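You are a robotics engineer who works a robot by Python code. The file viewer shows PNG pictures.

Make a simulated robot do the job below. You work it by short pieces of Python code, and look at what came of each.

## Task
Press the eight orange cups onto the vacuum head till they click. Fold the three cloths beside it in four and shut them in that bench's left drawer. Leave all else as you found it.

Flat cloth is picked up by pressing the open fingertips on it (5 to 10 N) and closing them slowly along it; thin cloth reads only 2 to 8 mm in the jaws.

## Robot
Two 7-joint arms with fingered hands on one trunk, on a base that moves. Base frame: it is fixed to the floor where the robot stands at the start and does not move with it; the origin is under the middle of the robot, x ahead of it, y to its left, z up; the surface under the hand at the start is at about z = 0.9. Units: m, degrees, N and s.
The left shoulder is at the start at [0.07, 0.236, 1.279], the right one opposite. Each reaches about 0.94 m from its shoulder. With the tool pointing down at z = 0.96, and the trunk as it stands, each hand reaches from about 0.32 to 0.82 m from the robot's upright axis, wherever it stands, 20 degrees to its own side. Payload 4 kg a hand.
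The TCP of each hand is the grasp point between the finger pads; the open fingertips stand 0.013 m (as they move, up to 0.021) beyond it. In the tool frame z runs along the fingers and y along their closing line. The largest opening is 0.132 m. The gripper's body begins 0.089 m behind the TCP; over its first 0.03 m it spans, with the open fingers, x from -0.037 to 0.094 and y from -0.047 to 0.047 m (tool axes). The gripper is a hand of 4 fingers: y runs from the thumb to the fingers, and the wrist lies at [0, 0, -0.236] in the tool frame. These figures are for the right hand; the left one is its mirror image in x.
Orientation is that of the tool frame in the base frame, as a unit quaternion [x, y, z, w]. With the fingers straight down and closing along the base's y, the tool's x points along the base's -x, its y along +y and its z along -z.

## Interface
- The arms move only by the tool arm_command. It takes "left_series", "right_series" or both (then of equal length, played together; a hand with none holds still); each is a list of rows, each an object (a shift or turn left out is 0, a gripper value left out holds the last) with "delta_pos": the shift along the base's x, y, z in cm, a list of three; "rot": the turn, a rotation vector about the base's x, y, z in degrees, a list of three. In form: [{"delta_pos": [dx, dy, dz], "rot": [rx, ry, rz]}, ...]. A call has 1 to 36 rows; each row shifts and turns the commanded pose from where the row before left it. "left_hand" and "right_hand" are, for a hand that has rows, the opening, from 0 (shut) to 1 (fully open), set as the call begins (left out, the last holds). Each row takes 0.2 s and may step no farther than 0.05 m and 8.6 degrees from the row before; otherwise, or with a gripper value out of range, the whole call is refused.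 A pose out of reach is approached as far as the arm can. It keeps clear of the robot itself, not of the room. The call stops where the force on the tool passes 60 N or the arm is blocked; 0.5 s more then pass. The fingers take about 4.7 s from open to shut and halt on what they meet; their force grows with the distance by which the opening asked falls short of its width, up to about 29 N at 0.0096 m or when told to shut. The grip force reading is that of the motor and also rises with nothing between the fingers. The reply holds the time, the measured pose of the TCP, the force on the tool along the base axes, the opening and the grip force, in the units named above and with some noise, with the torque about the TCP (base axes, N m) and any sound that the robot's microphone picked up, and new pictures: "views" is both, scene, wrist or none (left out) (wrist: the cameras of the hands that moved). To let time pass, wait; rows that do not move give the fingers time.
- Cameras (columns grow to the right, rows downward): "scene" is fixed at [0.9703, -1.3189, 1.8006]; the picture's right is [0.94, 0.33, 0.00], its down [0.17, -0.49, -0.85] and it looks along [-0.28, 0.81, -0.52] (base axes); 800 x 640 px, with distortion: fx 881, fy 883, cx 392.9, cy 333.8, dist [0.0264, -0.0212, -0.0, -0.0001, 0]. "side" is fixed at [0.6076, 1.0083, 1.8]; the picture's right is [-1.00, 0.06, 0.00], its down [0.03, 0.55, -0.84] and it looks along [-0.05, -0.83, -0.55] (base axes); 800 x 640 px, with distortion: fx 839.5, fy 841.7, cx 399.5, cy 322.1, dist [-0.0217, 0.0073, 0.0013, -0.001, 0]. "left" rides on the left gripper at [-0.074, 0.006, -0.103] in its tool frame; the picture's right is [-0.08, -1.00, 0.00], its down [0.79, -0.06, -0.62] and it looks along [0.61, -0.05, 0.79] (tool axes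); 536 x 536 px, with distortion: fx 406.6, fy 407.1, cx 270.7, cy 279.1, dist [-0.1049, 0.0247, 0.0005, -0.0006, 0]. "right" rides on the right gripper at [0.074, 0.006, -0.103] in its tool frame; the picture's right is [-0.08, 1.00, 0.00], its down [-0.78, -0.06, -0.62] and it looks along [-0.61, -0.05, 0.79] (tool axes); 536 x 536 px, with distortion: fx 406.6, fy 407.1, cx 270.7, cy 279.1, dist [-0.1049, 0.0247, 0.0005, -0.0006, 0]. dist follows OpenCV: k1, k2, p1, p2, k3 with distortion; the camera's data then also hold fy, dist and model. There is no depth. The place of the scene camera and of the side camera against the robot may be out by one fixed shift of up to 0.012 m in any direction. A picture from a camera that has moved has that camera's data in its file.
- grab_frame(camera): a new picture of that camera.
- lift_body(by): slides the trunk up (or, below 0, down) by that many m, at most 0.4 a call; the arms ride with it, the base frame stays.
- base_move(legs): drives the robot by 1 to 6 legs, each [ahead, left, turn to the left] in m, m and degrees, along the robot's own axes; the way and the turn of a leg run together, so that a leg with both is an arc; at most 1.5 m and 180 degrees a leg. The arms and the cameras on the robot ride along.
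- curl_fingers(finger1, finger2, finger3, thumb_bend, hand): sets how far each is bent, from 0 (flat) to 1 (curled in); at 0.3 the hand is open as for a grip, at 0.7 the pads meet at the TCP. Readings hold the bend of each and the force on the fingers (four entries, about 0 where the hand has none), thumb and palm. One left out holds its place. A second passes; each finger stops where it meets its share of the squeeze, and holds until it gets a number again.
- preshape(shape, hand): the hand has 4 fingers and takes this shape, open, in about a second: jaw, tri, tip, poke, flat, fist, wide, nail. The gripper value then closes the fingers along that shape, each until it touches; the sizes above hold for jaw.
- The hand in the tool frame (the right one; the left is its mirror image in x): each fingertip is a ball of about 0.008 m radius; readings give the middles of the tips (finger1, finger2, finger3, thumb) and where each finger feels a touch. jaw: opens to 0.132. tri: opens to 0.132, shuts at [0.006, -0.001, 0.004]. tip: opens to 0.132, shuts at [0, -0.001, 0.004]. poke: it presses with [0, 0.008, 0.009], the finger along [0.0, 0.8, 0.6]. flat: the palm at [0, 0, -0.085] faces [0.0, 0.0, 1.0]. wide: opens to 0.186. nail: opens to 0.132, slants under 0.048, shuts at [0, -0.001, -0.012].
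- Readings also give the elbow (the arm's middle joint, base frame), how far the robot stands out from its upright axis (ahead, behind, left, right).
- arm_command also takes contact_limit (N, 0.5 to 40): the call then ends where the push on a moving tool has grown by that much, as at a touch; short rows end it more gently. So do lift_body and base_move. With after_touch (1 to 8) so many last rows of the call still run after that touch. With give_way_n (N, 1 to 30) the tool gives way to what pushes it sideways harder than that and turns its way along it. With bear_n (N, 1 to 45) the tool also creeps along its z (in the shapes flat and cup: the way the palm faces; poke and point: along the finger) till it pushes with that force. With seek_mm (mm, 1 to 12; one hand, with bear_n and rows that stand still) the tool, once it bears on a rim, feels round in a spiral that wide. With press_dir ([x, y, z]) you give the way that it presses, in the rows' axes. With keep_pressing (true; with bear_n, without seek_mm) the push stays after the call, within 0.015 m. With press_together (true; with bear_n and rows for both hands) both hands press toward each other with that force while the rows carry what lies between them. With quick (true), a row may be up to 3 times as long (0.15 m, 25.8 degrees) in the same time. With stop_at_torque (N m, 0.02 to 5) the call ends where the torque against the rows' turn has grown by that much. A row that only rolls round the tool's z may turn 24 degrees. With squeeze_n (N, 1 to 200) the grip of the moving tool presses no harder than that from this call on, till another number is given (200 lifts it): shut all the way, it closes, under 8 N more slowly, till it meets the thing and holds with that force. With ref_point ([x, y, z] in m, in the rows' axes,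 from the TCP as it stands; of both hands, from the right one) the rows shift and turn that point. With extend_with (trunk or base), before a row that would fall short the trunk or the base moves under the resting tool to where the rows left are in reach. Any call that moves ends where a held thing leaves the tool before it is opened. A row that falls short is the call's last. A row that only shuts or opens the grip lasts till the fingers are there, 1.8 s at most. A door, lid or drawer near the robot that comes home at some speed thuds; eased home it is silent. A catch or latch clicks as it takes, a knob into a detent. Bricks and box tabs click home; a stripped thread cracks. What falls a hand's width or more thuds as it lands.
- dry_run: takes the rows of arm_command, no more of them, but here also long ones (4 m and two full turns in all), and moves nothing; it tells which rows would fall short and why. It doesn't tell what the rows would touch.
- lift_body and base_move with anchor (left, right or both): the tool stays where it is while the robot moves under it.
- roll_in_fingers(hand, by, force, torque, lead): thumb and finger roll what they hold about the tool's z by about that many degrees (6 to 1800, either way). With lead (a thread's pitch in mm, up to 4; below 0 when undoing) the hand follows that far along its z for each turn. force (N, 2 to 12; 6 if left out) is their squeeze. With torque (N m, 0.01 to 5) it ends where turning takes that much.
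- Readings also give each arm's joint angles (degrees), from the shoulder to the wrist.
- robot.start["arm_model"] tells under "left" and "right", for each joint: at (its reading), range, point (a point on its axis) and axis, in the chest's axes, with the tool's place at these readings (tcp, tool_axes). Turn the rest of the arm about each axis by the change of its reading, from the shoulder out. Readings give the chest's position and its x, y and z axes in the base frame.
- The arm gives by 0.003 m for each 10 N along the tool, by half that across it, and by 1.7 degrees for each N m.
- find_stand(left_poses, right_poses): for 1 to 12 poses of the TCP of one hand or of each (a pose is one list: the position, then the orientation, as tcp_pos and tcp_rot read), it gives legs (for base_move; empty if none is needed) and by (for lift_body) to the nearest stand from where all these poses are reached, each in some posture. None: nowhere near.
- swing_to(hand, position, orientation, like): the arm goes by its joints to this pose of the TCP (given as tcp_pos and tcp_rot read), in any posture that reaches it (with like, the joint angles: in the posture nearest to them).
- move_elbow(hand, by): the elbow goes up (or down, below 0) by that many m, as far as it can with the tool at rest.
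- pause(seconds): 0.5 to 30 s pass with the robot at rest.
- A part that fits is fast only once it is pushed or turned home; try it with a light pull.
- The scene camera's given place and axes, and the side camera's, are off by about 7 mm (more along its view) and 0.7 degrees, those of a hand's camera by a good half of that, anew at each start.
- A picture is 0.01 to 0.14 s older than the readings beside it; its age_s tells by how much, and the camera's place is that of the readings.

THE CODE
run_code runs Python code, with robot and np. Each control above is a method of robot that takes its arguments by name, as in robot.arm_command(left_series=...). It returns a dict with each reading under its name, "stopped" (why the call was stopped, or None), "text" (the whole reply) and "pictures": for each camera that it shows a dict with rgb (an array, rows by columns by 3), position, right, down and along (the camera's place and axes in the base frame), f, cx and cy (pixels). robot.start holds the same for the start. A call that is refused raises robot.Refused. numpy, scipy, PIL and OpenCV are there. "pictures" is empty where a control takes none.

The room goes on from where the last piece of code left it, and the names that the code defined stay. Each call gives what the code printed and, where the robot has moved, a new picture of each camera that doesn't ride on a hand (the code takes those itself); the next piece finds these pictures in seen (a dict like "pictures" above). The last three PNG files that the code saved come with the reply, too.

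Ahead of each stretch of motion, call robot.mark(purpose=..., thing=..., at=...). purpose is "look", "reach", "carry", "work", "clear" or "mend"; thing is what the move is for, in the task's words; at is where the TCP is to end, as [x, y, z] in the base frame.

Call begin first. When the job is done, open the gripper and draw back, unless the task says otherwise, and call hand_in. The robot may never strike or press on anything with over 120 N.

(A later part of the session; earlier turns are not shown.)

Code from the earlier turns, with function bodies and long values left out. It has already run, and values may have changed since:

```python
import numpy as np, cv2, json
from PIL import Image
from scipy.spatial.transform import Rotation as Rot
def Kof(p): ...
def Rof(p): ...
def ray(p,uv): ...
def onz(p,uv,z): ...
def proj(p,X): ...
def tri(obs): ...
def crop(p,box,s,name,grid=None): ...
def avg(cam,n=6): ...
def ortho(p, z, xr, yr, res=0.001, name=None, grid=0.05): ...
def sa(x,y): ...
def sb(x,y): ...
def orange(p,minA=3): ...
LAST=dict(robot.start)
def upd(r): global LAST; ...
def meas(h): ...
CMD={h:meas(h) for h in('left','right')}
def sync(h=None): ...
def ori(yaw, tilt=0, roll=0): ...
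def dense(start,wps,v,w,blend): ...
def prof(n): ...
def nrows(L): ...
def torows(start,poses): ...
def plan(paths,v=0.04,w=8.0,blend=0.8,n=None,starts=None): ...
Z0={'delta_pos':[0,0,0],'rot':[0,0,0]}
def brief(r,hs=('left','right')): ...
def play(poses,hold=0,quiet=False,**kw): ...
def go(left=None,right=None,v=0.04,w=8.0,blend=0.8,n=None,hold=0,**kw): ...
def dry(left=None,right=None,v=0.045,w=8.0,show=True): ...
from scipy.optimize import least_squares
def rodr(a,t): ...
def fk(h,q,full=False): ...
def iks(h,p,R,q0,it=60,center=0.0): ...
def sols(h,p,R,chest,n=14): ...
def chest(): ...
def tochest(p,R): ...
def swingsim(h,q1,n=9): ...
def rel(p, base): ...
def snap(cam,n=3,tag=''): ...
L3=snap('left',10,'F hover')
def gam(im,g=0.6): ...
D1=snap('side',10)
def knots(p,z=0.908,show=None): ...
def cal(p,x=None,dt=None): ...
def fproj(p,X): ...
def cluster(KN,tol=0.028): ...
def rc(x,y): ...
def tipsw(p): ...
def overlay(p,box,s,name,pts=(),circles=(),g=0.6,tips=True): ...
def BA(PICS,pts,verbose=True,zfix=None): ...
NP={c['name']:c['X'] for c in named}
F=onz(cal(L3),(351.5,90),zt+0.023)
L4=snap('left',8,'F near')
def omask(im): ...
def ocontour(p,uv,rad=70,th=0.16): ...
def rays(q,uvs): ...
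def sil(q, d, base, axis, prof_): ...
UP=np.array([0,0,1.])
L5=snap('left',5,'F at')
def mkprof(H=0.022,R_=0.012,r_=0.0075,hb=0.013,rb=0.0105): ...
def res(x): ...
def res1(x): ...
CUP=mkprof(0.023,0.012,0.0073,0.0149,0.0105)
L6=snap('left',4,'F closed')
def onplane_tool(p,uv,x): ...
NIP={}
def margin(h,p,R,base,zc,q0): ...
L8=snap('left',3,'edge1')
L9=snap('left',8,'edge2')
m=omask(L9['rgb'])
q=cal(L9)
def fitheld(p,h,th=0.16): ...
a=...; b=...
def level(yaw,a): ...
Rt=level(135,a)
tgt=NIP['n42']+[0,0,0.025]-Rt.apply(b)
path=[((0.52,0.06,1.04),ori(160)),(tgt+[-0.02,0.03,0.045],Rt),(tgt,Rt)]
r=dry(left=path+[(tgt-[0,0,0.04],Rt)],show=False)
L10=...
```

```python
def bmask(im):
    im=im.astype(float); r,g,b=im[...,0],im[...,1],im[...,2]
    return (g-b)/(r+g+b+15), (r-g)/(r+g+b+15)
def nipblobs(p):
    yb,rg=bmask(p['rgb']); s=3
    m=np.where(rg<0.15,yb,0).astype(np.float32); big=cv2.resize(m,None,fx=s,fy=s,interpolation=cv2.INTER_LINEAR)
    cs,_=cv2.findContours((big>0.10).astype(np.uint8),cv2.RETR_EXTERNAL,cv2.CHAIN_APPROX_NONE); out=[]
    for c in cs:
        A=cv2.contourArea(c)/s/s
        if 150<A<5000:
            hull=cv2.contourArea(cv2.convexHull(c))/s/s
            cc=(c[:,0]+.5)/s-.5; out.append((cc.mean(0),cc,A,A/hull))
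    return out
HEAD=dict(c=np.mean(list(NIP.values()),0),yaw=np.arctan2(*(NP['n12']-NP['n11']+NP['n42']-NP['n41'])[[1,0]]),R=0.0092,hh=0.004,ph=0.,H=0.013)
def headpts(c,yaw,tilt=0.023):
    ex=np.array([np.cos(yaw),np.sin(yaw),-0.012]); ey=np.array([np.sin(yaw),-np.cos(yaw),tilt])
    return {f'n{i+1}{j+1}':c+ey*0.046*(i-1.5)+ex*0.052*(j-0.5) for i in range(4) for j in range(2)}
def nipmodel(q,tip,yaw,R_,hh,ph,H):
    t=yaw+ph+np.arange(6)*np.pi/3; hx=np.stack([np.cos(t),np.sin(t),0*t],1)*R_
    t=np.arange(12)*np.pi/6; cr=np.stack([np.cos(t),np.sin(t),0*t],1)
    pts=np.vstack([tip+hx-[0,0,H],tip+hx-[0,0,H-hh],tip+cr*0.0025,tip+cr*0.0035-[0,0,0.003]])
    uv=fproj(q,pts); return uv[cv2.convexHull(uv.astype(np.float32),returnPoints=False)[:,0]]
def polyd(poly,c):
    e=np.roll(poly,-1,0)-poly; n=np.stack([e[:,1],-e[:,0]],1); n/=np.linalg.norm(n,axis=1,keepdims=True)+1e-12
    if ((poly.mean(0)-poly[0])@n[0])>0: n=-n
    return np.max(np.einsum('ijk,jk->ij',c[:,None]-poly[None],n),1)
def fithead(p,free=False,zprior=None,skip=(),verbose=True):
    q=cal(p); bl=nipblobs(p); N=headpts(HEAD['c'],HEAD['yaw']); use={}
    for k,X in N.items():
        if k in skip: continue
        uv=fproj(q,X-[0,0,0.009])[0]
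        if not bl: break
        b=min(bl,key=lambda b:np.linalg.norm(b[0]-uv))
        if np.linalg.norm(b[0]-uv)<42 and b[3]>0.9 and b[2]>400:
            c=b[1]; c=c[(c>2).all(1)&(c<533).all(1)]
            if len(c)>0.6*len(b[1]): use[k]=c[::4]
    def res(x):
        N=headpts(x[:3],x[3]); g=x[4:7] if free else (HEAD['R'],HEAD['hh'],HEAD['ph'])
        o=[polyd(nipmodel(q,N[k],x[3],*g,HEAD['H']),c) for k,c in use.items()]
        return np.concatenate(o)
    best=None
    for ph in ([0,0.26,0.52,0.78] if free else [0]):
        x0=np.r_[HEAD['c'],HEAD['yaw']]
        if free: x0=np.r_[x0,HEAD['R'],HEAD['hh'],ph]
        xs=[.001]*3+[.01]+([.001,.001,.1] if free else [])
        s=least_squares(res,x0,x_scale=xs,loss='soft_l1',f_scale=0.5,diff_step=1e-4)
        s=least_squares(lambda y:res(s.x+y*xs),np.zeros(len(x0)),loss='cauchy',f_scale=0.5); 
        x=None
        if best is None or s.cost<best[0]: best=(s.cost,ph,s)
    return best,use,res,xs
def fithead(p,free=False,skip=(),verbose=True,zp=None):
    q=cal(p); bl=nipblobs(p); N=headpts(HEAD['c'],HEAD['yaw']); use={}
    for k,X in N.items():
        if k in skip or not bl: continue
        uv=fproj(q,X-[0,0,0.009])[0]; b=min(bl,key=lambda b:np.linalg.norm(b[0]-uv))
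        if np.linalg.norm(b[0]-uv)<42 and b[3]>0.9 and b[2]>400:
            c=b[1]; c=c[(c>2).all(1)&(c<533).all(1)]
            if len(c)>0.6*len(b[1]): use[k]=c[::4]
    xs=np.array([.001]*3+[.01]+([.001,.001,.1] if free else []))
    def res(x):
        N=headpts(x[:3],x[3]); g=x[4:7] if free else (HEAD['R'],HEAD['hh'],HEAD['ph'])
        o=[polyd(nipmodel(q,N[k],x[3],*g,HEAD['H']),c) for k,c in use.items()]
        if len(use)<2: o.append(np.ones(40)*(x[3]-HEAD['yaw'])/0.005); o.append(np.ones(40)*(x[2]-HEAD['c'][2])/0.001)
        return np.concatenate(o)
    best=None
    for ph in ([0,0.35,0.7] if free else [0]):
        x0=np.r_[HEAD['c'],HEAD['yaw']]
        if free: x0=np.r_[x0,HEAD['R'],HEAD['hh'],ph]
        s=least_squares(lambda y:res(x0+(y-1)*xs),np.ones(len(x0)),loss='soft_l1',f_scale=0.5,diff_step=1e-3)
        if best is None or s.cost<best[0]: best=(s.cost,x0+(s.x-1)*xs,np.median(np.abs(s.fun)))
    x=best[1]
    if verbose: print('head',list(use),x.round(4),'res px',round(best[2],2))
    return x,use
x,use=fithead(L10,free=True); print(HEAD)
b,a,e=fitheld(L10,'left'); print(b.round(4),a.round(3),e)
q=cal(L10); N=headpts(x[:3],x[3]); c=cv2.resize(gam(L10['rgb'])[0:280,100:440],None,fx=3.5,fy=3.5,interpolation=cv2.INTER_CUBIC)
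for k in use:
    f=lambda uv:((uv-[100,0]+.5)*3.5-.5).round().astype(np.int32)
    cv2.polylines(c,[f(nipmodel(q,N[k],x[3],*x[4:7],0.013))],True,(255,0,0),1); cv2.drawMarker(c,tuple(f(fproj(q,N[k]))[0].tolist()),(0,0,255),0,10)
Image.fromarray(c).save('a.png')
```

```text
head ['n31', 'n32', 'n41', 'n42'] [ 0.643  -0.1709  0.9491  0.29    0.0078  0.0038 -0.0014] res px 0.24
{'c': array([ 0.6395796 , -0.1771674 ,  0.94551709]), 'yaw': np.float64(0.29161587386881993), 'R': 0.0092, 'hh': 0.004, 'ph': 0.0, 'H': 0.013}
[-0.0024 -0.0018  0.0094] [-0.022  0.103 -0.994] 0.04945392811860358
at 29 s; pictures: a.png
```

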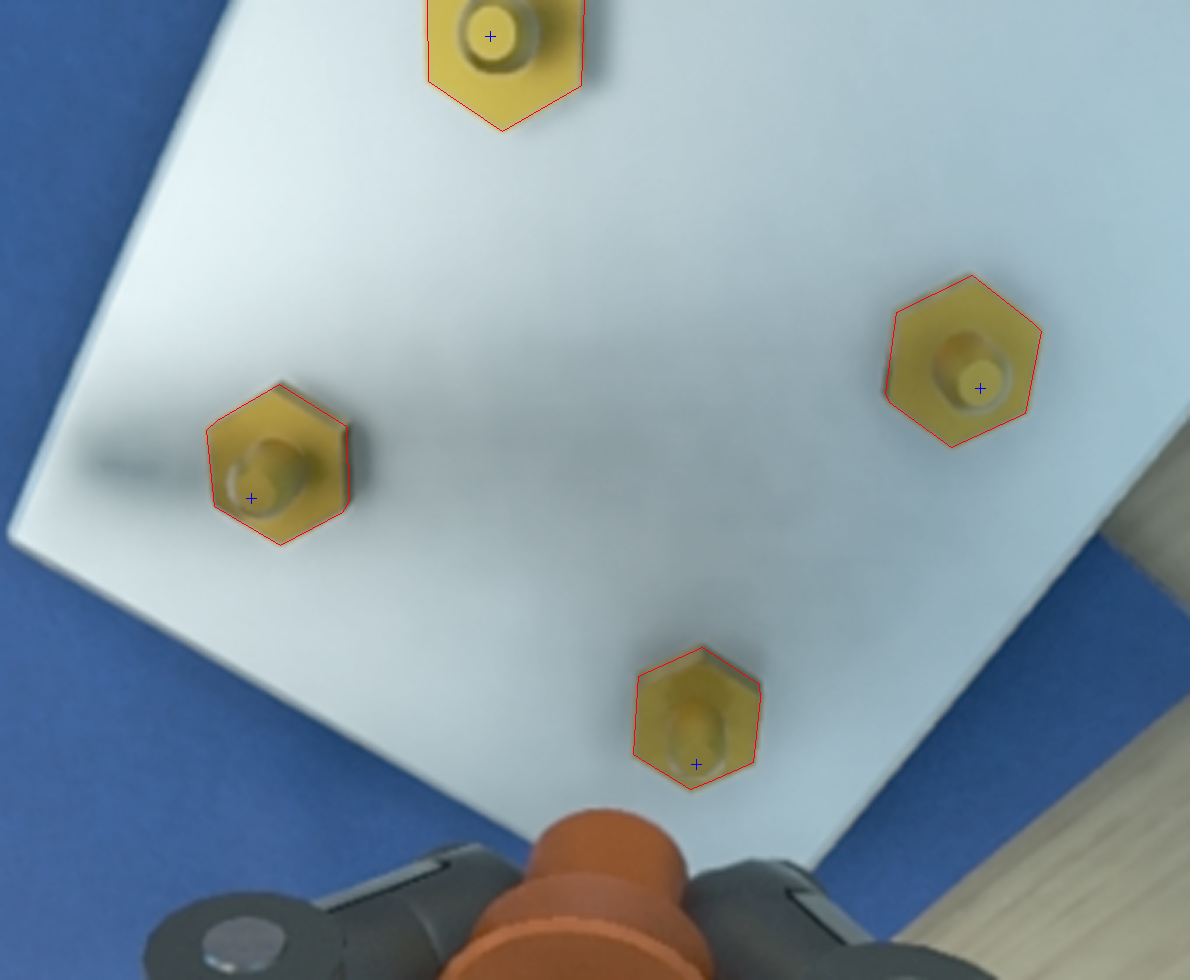

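```python
HEAD.update(c=x[:3]-[0,0,0.001],yaw=x[3],R=x[4],hh=x[5],ph=0.0,H=0.012)
HN=np.array([0.012*np.cos(x[3])-0.023*np.sin(x[3]),0.012*np.sin(x[3])+0.023*np.cos(x[3]),1]); HN/=np.linalg.norm(HN)
def level(yaw,a,up=None):
    up=HN if up is None else up
    R0_=ori(yaw); v=R0_.apply(a); ax=np.cross(v,up); s=np.linalg.norm(ax)
    return Rot.from_rotvec(ax/max(s,1e-9)*np.arcsin(s))*R0_
def cupoff(p,k,h='left',skip=()):
    x,use=fithead(p,skip=skip); b,a,e=fitheld(p,h); P_,R_=p['tcp']
    N=headpts(x[:3],x[3]); off=P_+R_.apply(b)-N[k]; ax=R_.apply(a)
    print('cup',b.round(4),a.round(3),'res',round(e,3),'| bottom-tip mm',(off*1000).round(1),'tilt',round(np.degrees(np.arccos(ax@HN)),1))
    return x,b,a,off,N[k]
def to_cup(h,target,b,Rt):
    # commanded pose that puts the cup's bottom at target, allowing for the steady tracking offset
    return target-Rt.apply(b)+(CMD[h][0]-meas(h)[0])
x,b,a,off,tip=cupoff(L10,'n42')
Rt=level(135,a)
go(left=[(to_cup('left',tip+HN*0.004,b,Rt),Rt)],v=0.012,hold=1)
L11=snap('left',6,'n42 near'); x,b,a,off,tip=cupoff(L11,'n42',skip=('n42',))
overlay(L11,(120,130,420,370),4,'a.png',pts=[tip],tips=False)
```

```text
head ['n31', 'n32', 'n41', 'n42'] [ 0.643  -0.1709  0.9481  0.29  ] res px 0.23
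cup [-0.0024 -0.0018  0.0094] [-0.022  0.103 -0.994] res 0.049 | bottom-tip mm [-4.5 -6.9 22.8] tilt 4.1
left pos [ 0.6891 -0.2318  0.9625] cmd-meas mm [0.7 0.5 0.1] dR 0.2 F [-0.3, 0.1, -0.1] w 0.0108 g 10.7 ff [0.0, 8.9, 0.1, 0.0, 8.9, 0.0] q [91.5, -7.8, -117.2, 60.4, -64.0, 21.1, 21.9]
{'stopped': None, 't': 29.6, "left joints allow a turn about the tool's z of": [220.0, -160.0]}
TEXT: left joints allow a turn about the tool's z of: [220.0, -160.0]
head ['n31', 'n32', 'n41'] [ 0.6429 -0.1708  0.947   0.2892] res px 0.33
cup [-0.0036 -0.0019  0.0089] [ 0.018  0.108 -0.994] res 0.061 | bottom-tip mm [-0.5  0.9  5.2] tilt 2.5
at 30 s; pictures: scene, side, a.png
```

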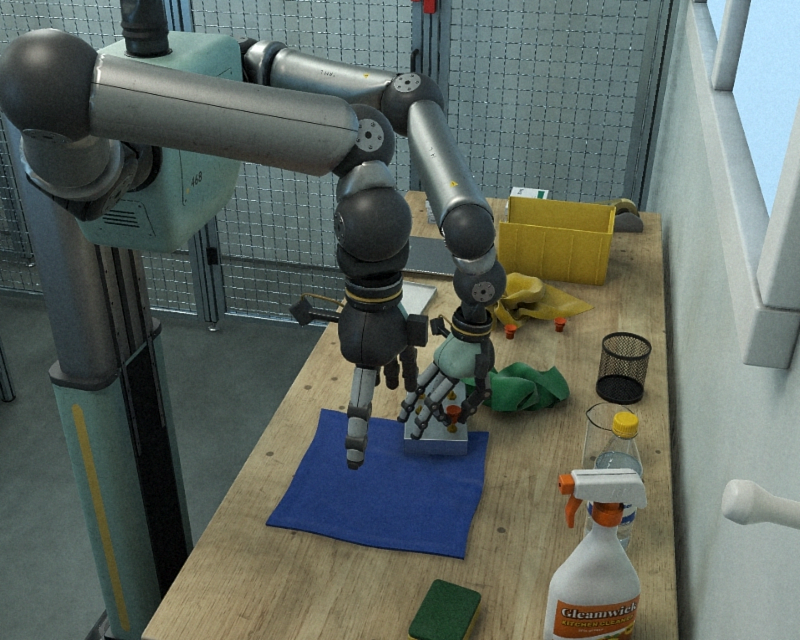

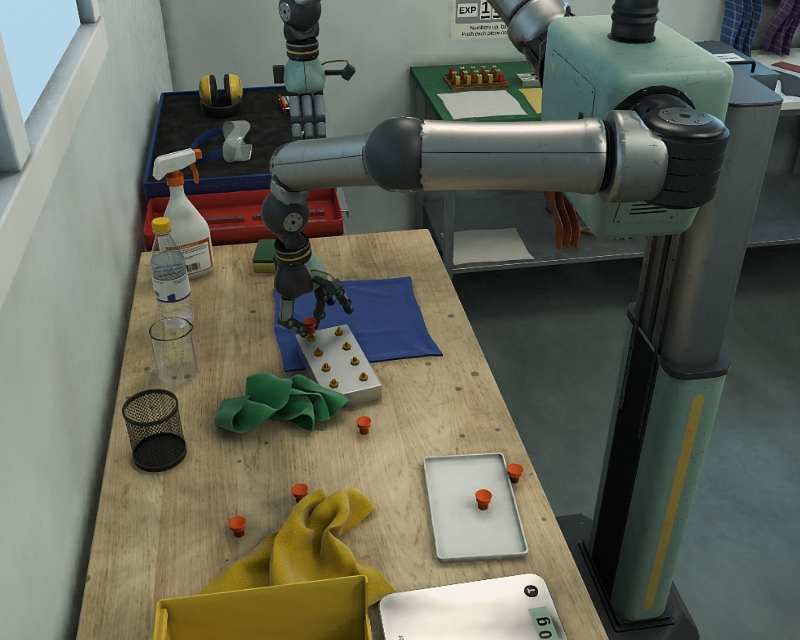

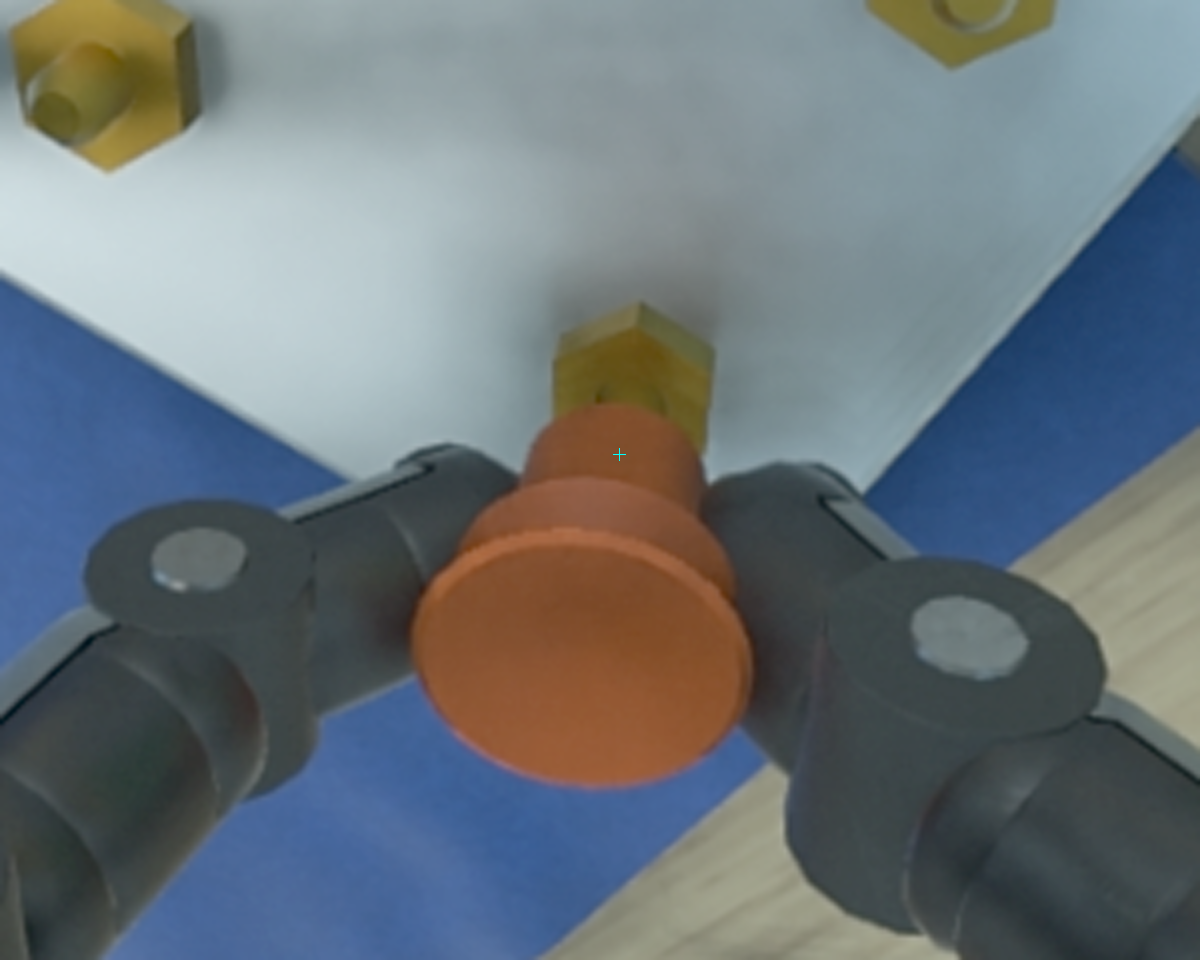

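```python
robot.mark(purpose='work',thing='press the orange cup onto the vacuum head',at=[0.689,-0.232,0.95])
z0=meas('left')[0][2]
rows=[{'delta_pos':list(-HN*0.15+[0.005,-0.008,0])}]*10
r=upd(robot.arm_command(left_series=rows,contact_limit=5)); sync('left'); brief(r,['left']); print('dz',meas('left')[0][2]-z0)
L12=snap('left',6,'n42 on'); x,b,a,off,tip=cupoff(L12,'n42',skip=('n42',))
overlay(L12,(120,130,420,370),4,'a.png',pts=[tip],tips=False)
```

```text
left pos [ 0.69   -0.2311  0.9492] cmd-meas mm [0. 0. 0.] dR 0.0 F [0.8, 1.5, 3.7] w 0.0108 g 21.9 ff [0.0, 13.1, 0.0, 0.0, 19.4, 0.1] q [90.0, -8.5, -118.0, 58.8, -63.2, 20.6, 21.4]
{'stopped': None, 't': 32.1, "left joints allow a turn about the tool's z of": [220.0, -170.0], 'heard': 'snap'}
TEXT: left joints allow a turn about the tool's z of: [220.0, -170.0] | heard: snap
dz -0.013299999999999979
head ['n41'] [ 0.6405 -0.1674  0.9478  0.29  ] res px 0.32
cup [-0.0053  0.0001  0.0094] [-0.083  0.096 -0.992] res 0.107 | bottom-tip mm [ 0.1 -2.  -9.1] tilt 3.5
at 33 s; pictures: scene, side, a.png
```

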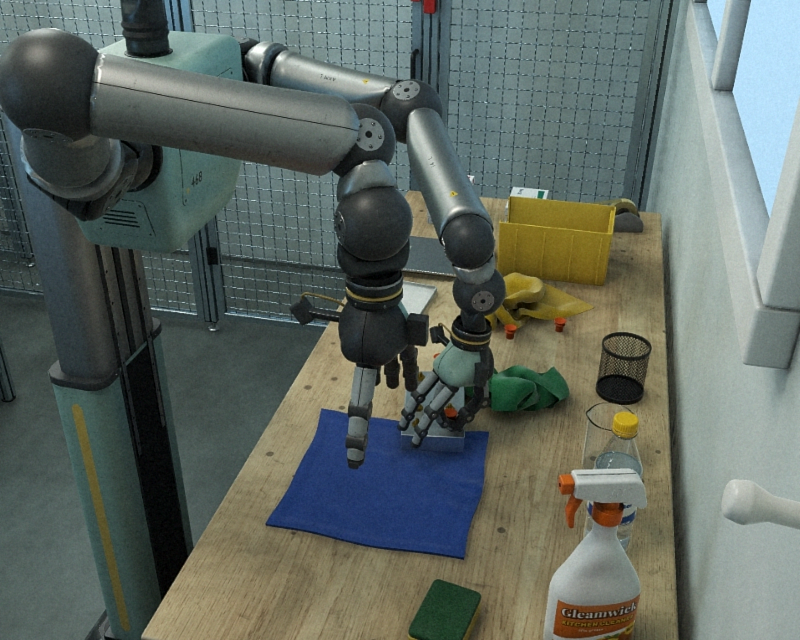

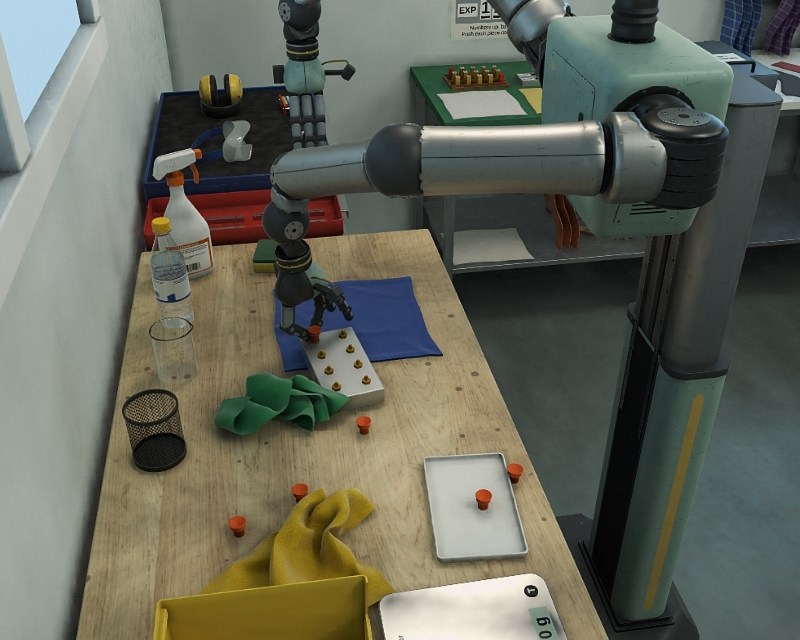

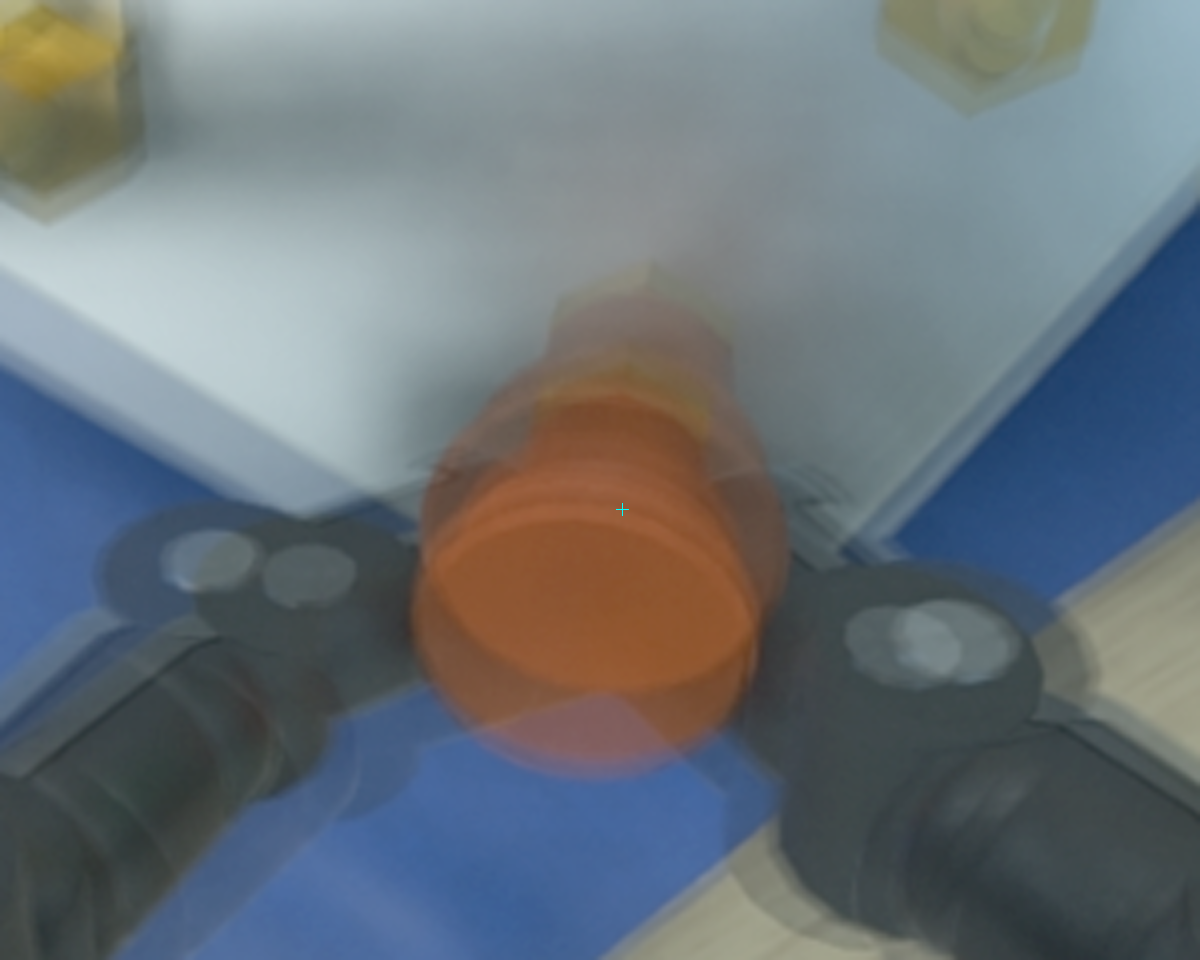

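```python
L13=snap('left',5,'after'); brief(LAST,['left']); print(LAST['left_fingertips'])
crop(gam(L13['rgb']),(0,0,536,536),2,'a.png',50)
D2=snap('side',8); crop(np.hstack([D1['rgb'][280:420,260:400],D2['rgb'][280:420,260:400]]),(0,0,280,140),4.5,'b.png')
```

```text
left pos [ 0.69   -0.2311  0.9492] cmd-meas mm [0. 0. 0.] dR 0.0 F [0.8, 1.5, 3.7] w 0.0108 g 21.9 ff [0.0, 13.1, 0.0, 0.0, 19.4, 0.1] q [90.0, -8.5, -118.0, 58.8, -63.2, 20.6, 21.4]
{'stopped': None, 't': 32.1, 'arm_model': {'left': {'at': [123.76, 13.19, -104.89, 99.51, -77.93, 30.78, -94.26], 'range': [[-66.0, 170.0], [-23.0, 147.0], [-147.0, 147.0], [2.0, 144.0], [-84.0, 84.0], [-115.0, 115.0], [-172.0, 172.0]], 'point': [[0.0655, 0.164, 0.0003], [0.0655, 0.2372, 0.0002], [0.1497, 0.2611, 0.0568], [0.3563, 0.2872, 0.1862], [0.4358, 0.0188, 0.1529], [0.4765, 0.022, 0.0859], [0.4772, 0.022, 0.0309]], 'axis': [[0.0, -1.0, 0.0013], [-0.5586, 0.0011, 0.8294], [-0.8076, -0.2289, -0.5435], [0.4912, 0.2491, -0.8347], [-0.8504, -0.0702, -0.5214], [-0.0816, 0.9967, -0.0011], [-0.0113, 0.0002, 0.9999]], 'slides': [False, False, False, False, False, False, False], 'tcp': [0.4792, 0.022, -0.1504], 'tool_axes': [[-0.9999, -0.0073, -0.0113], [-0.0073, 1.0, -0.0003], [0.0113, -0.0002, -0.9999]]}, 'right': {'at': [-34.66, 132.32, 29.37, 98.89, -71.19, 31.23, 37.68], 'range': [[-66.0, 170.0], [-23.0, 147.0], [-147.0, 147.0], [2.0, 144.0], [-84.0, 84.0], [-115.0, 115.0], [-172.0, 172.0]], 'point': [[0.0655, -0.1605, 0.0007], [0.0655, -0.2338, 0.0008], [0.1052, -0.3108, 0.0588], [0.2268, -0.48, 0.1879], [0.4823, -0.378, 0.1263], [0.5069, -0.4105, 0.0592], [0.5068, -0.4107, 0.0042]], 'axis': [[0.0, -1.0, 0.0013], [-0.8245, 0.0008, 0.5658], [0.381, -0.7386, 0.5561], [-0.0399, 0.5878, 0.808], [0.5191, -0.6788, 0.5194], [0.7953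, 0.6062, -0.0027], [-0.0015, -0.0025, -1.0]], 'slides': [False, False, False, False, False, False, False], 'tcp': [0.5065, -0.4111, -0.1771], 'tool_axes': [[-1.0, 0.0064, 0.0015], [0.0064, 1.0, -0.0025], [-0.0015, -0.0025, -1.0]]}}, 'taken': '', "left joints allow a turn about the tool's z of": [220.0, -170.0], 'a touch in row 5; it went on from row 9': '', 'heard': 'snap'}
TEXT: taken
[[-0.023, 0.0778, 0.0039], [0.0002, 0.0114, 0.0038], [0.0225, 0.0784, 0.0037], [-0.0001, -0.0133, 0.0022]]
at 33 s; pictures: a.png, b.png
```

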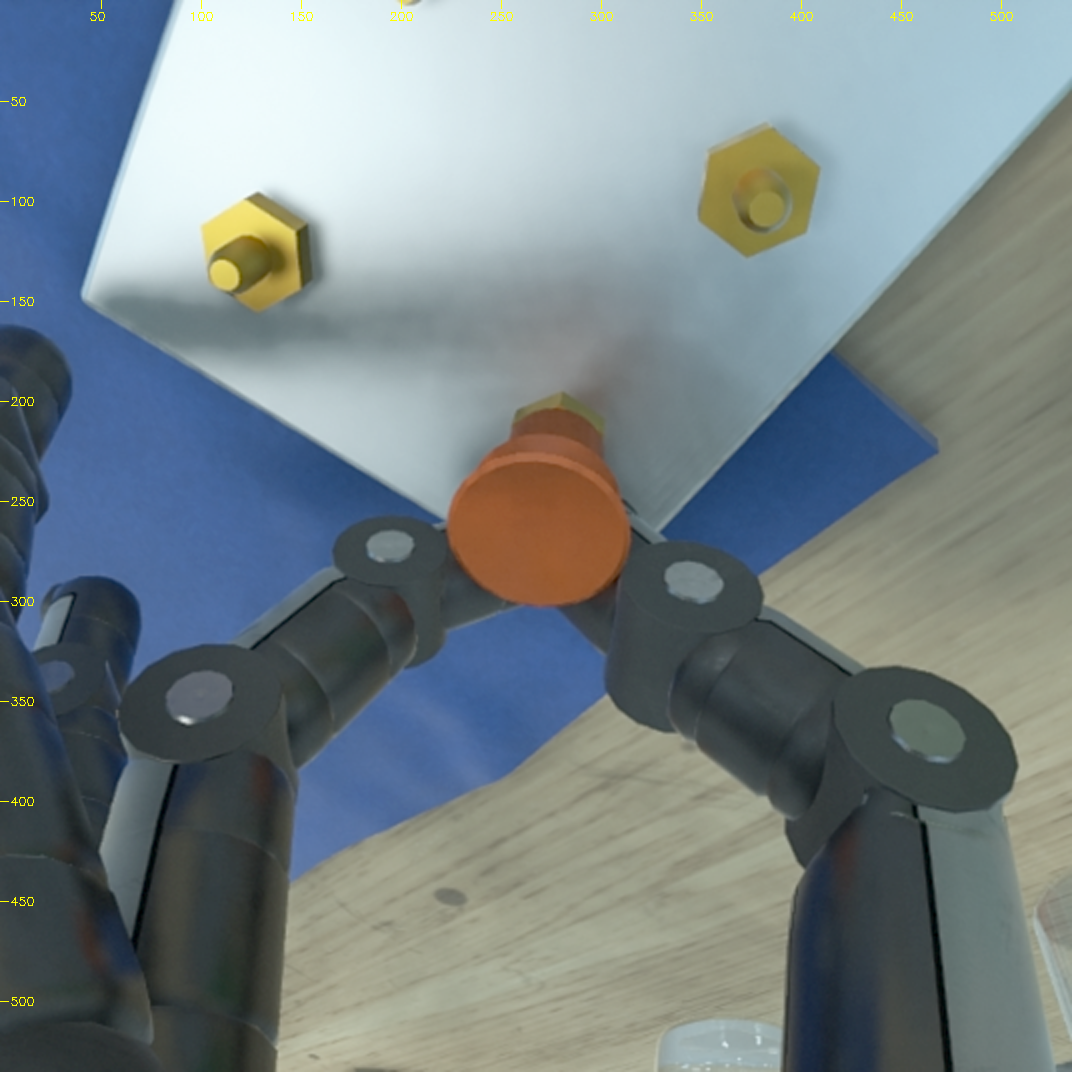

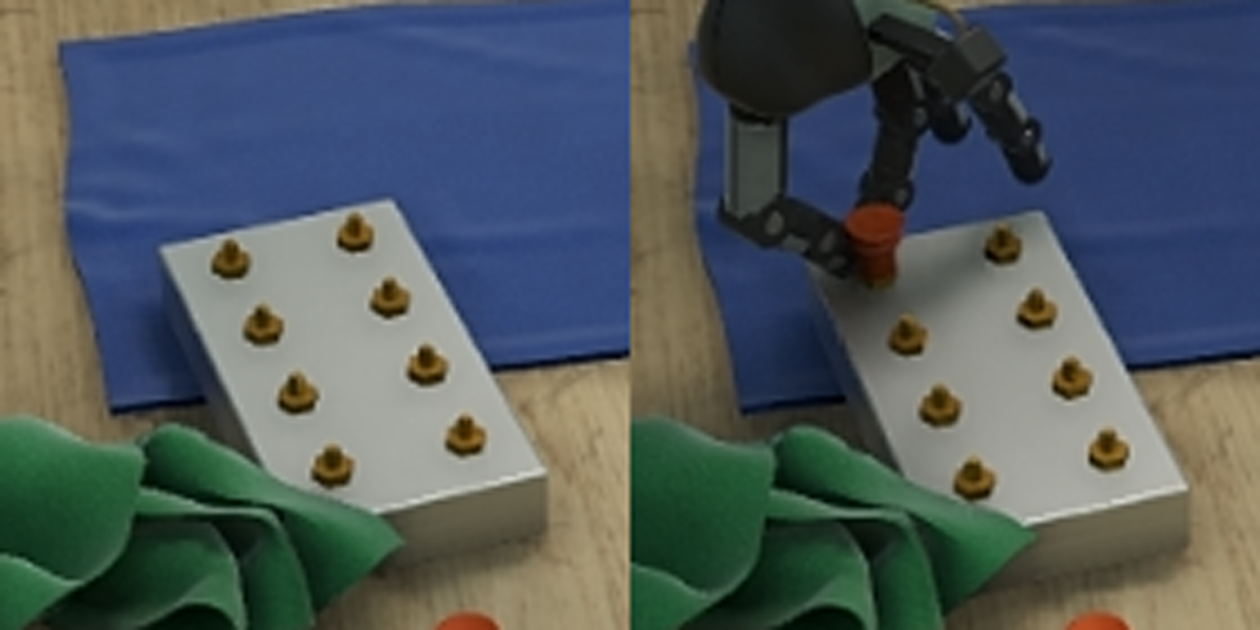

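```python
def upd(r):
    for k,v in r.items():
        if k.startswith(('left_','right_','chest','robot x','trunk','stands')) or k=='t': LAST[k]=v
    return r
def brief(r,hs=('left','right')):
    for h in hs:
        p,R=meas(h)
        print(h,'pos',p.round(4),'err mm',((CMD[h][0]-p)*1000).round(1),'dR',round(np.degrees((CMD[h][1]*R.inv()).magnitude()),1),'F',LAST[h+'_ft_force'],'w',LAST[h+'_width'],'g',LAST[h+'_grip_force'],'ff',LAST[h+'_finger forces'],'q',np.round(LAST[h+'_joint angles']).astype(int).tolist())
    ls=[l for l in r.get('text','').split('\n') if not l.startswith(('left_','right_','t:','chest','stands out','robot x','trunk travel')) and 'joints allow' not in l]
    print('  t',r.get('t'),'stopped',r.get('stopped'),' | '.join(ls))
def fitcup(p,X0,z=None,rad=60):
    q=cal(p); uv=fproj(q,X0)[0]
    m=(omask(p['rgb'])>0.16).astype(np.uint8); n,l,st,ce=cv2.connectedComponentsWithStats(m)
    i=min([i for i in range(1,n) if st[i,4]>100],key=lambda i:np.linalg.norm(ce[i]-uv))
    c=ocontour(p,ce[i],rad=int(max(st[i,2:4])/2+12))[::3]; d=rays(q,c)
    X1=onz(q,ce[i],X0[2]-0.005)-[0,0,0.018]
    def res(x):
        e=sil(q,d,x,UP,CUP)*1000; return np.where(e<0,e*0.6,e)
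    s=least_squares(res,X1,x_scale=0.001,loss='soft_l1',f_scale=0.1); s=least_squares(res,s.x,x_scale=0.001,loss='cauchy',f_scale=0.1)
    print('cup at',s.x.round(4),'res',round(np.median(np.abs(s.fun)),3),'vs guess mm',((s.x+[0,0,0.023]-X0)*1000).round(1))
    return s.x
for p in(L3,L4,L5): fitcup(p,F)
AH=np.array([0,0.08,-1.]); AH/=np.linalg.norm(AH)
def openrow(h,val,**kw):
    r=upd(robot.arm_command(**{h+'_series':[Z0],h+'_hand':val},**kw)); return r
robot.mark(purpose='clear',thing='orange cup on the vacuum head',at=[0.68,-0.22,1.0])
r=openrow('left',0.28,squeeze_n=13); brief(r,['left'])
C=NP['C']+[0.002,0.005,0]; Rg=level(100,AH,UP)
robot.mark(purpose='reach',thing='orange cup beside the vacuum head',at=[C[0],C[1],0.917])
P_=CMD['left'][0]
go(left=[(P_+[0,0,0.045],None),((0.63,-0.10,1.01),level(112,AH,UP)),((C[0],C[1],0.99),Rg),((C[0],C[1],0.955),Rg)],v=0.035)
p=snap('left',4,'C hover'); X=fitcup(p,C); overlay(p,(0,0,536,536),1.6,'a.png',circles=[(X+[0,0,0.023],0.012),(X,0.0073)])
```

```text
cup at [0.3161 0.5866 0.9006] res 0.049 vs guess mm [ 0.4 -0.  -0.3]
cup at [0.3147 0.587  0.9003] res 0.029 vs guess mm [-1.   0.3 -0.6]
cup at [0.3146 0.5873 0.9006] res 0.027 vs guess mm [-1.1  0.6 -0.3]
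left pos [ 0.69   -0.2318  0.9479] err mm [0.  0.7 1.3] dR 0.1 F [1.4, 0.8, 1.2] w 0.0369 g 0.1 ff [0.0, 0.0, 0.0, 0.0, 1.8, 0.0] q [90, -9, -118, 59, -63, 21, 21]
  t 34.6 stopped None 
left pos [ 0.5984 -0.0141  0.9539] err mm [0.8 0.8 1.1] dR 0.3 F [0.2, 0.3, -0.2] w 0.0357 g 0.0 ff [0.0, 0.1, 0.0, 0.1, 0.1, 0.1] q [100, 26, -126, 103, -58, 6, -10]
  t 37.2 stopped None 
cup at [ 0.5991 -0.0158  0.8993] res 0.032 vs guess mm [-0.1 -2.5 -1.1]
at 37 s; pictures: scene, side, a.png
```

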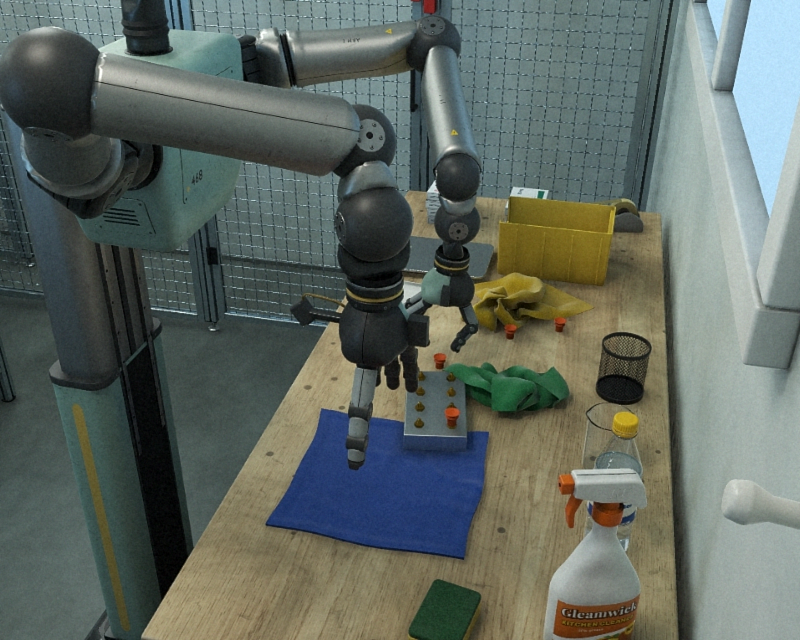

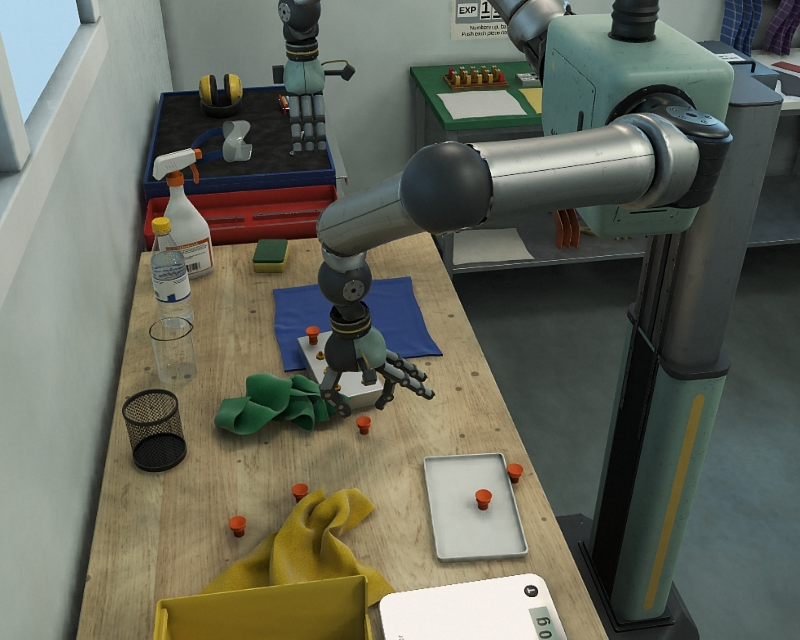

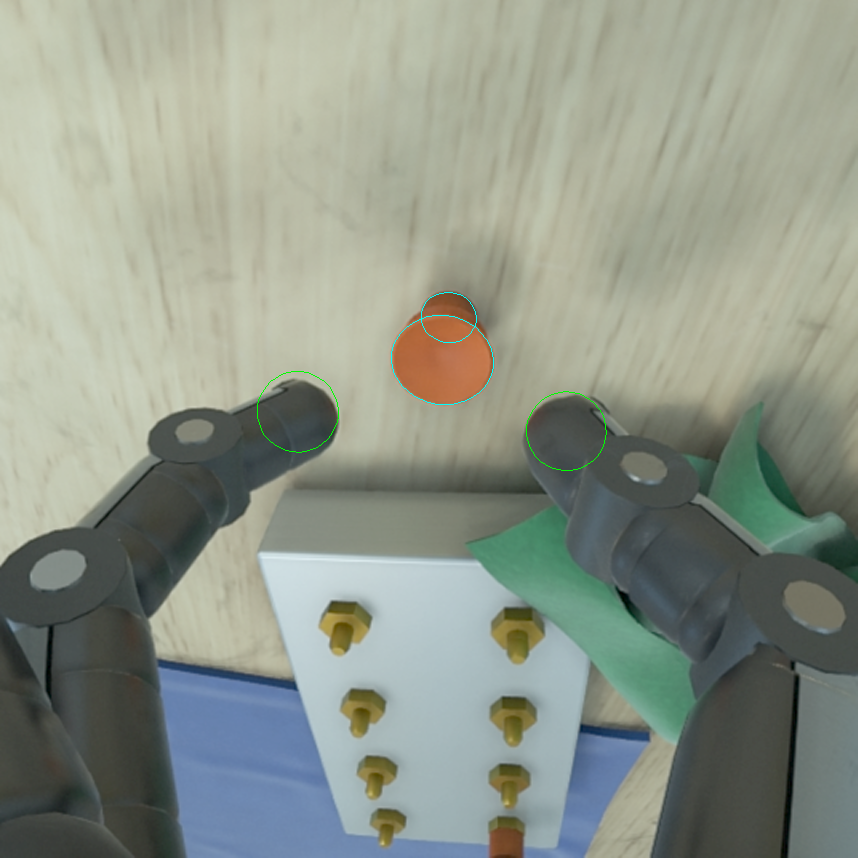

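```python
def grasp(X,Rg,h='left',dx=0.0005,dz=0.0152):
    t=X+[0,0,dz]-Rg.apply([dx,-0.0015,0])+ (CMD[h][0]-meas(h)[0])*[1,1,0]
    # the axis of the cup passes through the pinch
    t=t+Rg.apply([0,0,-0.004])*[1,1,0]
    go(**{h:[((t[0],t[1],t[2]+0.024),Rg),(t,Rg)]},v=0.014,quiet=True)
    r=go(**{h:[(None,None)]},n=1,**{h+'_hand':0.0},squeeze_n=13)
    p=snap(h,4,'held'); b,a,e=fitheld(p,h); print('held',b.round(4),a.round(3),round(e,3)); return p,b,a
def carry(k,yaw,b,a,via=(),h='left',lift=0.06,gap=0.016):
    tip=headpts(HEAD['c'],HEAD['yaw'])[k]; Rt=level(yaw,a); tgt=tip+HN*gap-Rt.apply(b)
    robot.mark(purpose='carry',thing='orange cup to the vacuum head',at=(tgt-[0,0,gap]).round(3).tolist())
    P_=CMD[h][0]
    go(**{h:[((P_[0],P_[1],P_[2]+lift),None)]+list(via)+[(tgt+[0,0,0.035],Rt),(tgt,Rt)]},v=0.035,hold=1)
    p=snap(h,4,k+' hover'); return p
x,use=fithead(p); HEAD.update(c=x[:3],yaw=x[3])
pg,b,a=grasp(X,Rg)
ph=carry('n32',115,b,a,lift=0.075)
x,b,a,off,tip=cupoff(ph,'n32')
Image.fromarray(np.hstack([overlay(pg,(120,100,420,400),2,None),overlay(ph,(120,100,420,400),2,None,pts=[tip],tips=False)])).save('a.png')
```

```text
head ['n11', 'n12', 'n21', 'n22', 'n31', 'n32', 'n42'] [ 0.6369 -0.165   0.945   0.2885] res px 0.75
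left pos [ 0.5984 -0.0152  0.9153] err mm [ 0.2  0.5 -0.7] dR 0.3 F [1.7, 0.3, 3.9] w 0.0141 g 13.3 ff [0.0, 10.1, 0.0, 0.1, 14.2, 0.1] q [95, 24, -127, 99, -56, 4, -12]
  t 40.3 stopped None 
held [-0.0011 -0.003   0.0076] [-0.09   0.036 -0.995] 0.045
left pos [ 0.6652 -0.1829  0.9676] err mm [1.6 1.1 1.3] dR 0.2 F [0.4, 0.3, 0.0] w 0.0138 g 12.4 ff [0.1, 10.7, 0.0, 0.0, 10.7, 0.0] q [95, -4, -119, 72, -67, 17, 7]
  t 43.1 stopped None 
head ['n21', 'n22', 'n31', 'n32'] [ 0.6387 -0.1623  0.9475  0.2903] res px 0.34
cup [-0.0076 -0.0028 -0.0025] [-0.033  0.08  -0.996] res 0.37 | bottom-tip mm [-5.4  2.  22.8] tilt 4.0
at 43 s; pictures: scene, side, a.png
```

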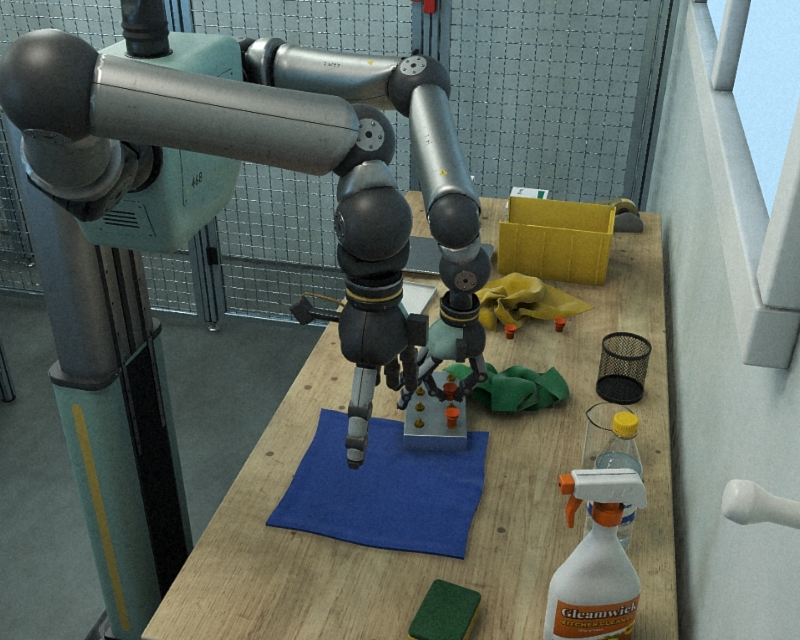

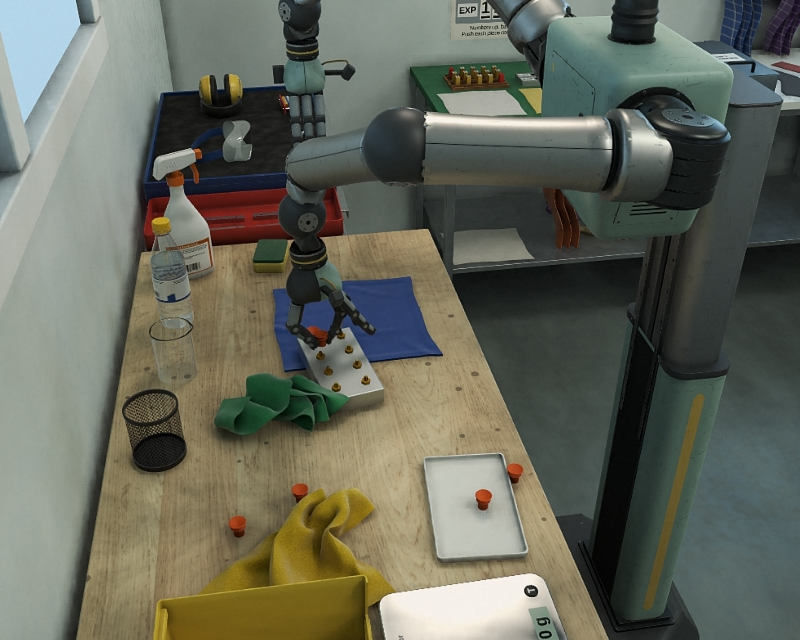

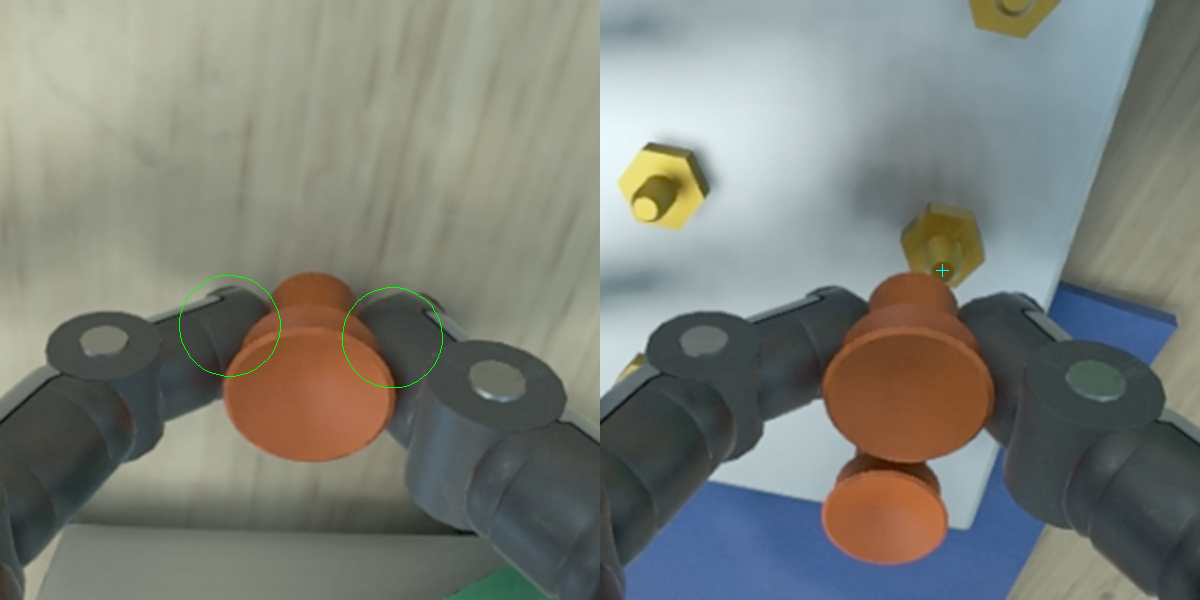

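```python
def refit(p,b0,a0):
    q=cal(p); P_,R_=p['tcp']; c=ocontour(p,fproj(q,P_+R_.apply([0,-0.001,0.0]))[0],th=0.17)[::2]; d=rays(q,c)
    def pose(x): 
        a=np.array([x[3],x[4],-1.]); a/=np.linalg.norm(a); return P_+R_.apply(x[:3]),R_.apply(a)
    x0=np.r_[b0,-a0[:2]/a0[2]]; x=x0.copy(); xs=np.array([.001,.001,.001,.05,.05])
    for tol in(1.0,0.5,0.3):
        keep=np.abs(sil(q,d,*pose(x),CUP)*1000)<tol
        s=least_squares(lambda y:np.r_[sil(q,d[keep],*pose(y),CUP)*1000,(y-x0)/xs*0.4],x,x_scale=xs,loss='soft_l1',f_scale=0.1); x=s.x
    a=np.array([x[3],x[4],-1.]); a/=np.linalg.norm(a)
    return x[:3],a,int(keep.sum()),np.median(np.abs(s.fun))
def press(p,k,yaw,b,a,h='left',lim=7,extra=0.004):
    x,use=fithead(p); b,a,nk,e=refit(p,b,a); P_,R_=p['tcp']; tip=headpts(x[:3],x[3])[k]
    print('cup',b.round(4),a.round(3),nk,round(e,3),'bottom-tip mm',((P_+R_.apply(b)-tip)*1000).round(1))
    if len(use)>1: HEAD.update(c=x[:3],yaw=x[3])
    Rt=level(yaw,a); t=to_cup(h,tip+HN*0.003,b,Rt)
    robot.mark(purpose='work',thing='press the orange cup onto the vacuum head till it clicks',at=(t-[0,0,0.011]).round(3).tolist())
    go(**{h:[(t+HN*0.003,Rt),(t,Rt)]},v=0.01,squeeze_n=8,quiet=True)
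    n=int(round((0.011+extra)/0.0015)); z0=meas(h)[0][2]
    r=upd(robot.arm_command(**{h+'_series':[{'delta_pos':list(-HN*0.15)}]*n},contact_limit=lim)); sync(h); brief(r,[h]); print('dz',round(meas(h)[0][2]-z0,4))
    return r,b,a,tip
b,a,e=fitheld(pg,'left')
r,b,a,tip=press(ph,'n32',115,b,a)
p=snap('left',2,'pressed'); overlay(p,(120,100,420,400),3,'a.png',pts=[tip],tips=False)
```

```text
head ['n21', 'n22', 'n31', 'n32'] [ 0.6387 -0.1623  0.9475  0.2903] res px 0.34
cup [-0.0001 -0.0031  0.0093] [-0.067  0.058 -0.996] 346 0.064 bottom-tip mm [-2.9 -4.2 10.5]
left pos [ 0.6698 -0.1773  0.9492] err mm [0. 0. 0.] dR 0.0 F [0.1, 0.6, 1.9] w 0.0129 g 7.2 ff [0.0, 6.7, 0.0, 0.0, 7.5, 0.0] q [94, -3, -121, 71, -63, 17, 6]
  t 46.8 stopped stopped in row 10 (left hand): the force on the tool changed by as much as was asked; the commanded pose now lies on the row's line, as far along as the tool got stopped in row 10 (left hand): the force on the tool changed by as much as was asked; the commanded pose now lies on the row's line, as far along as the tool got
dz -0.0104
at 47 s; pictures: scene, side, a.png
```

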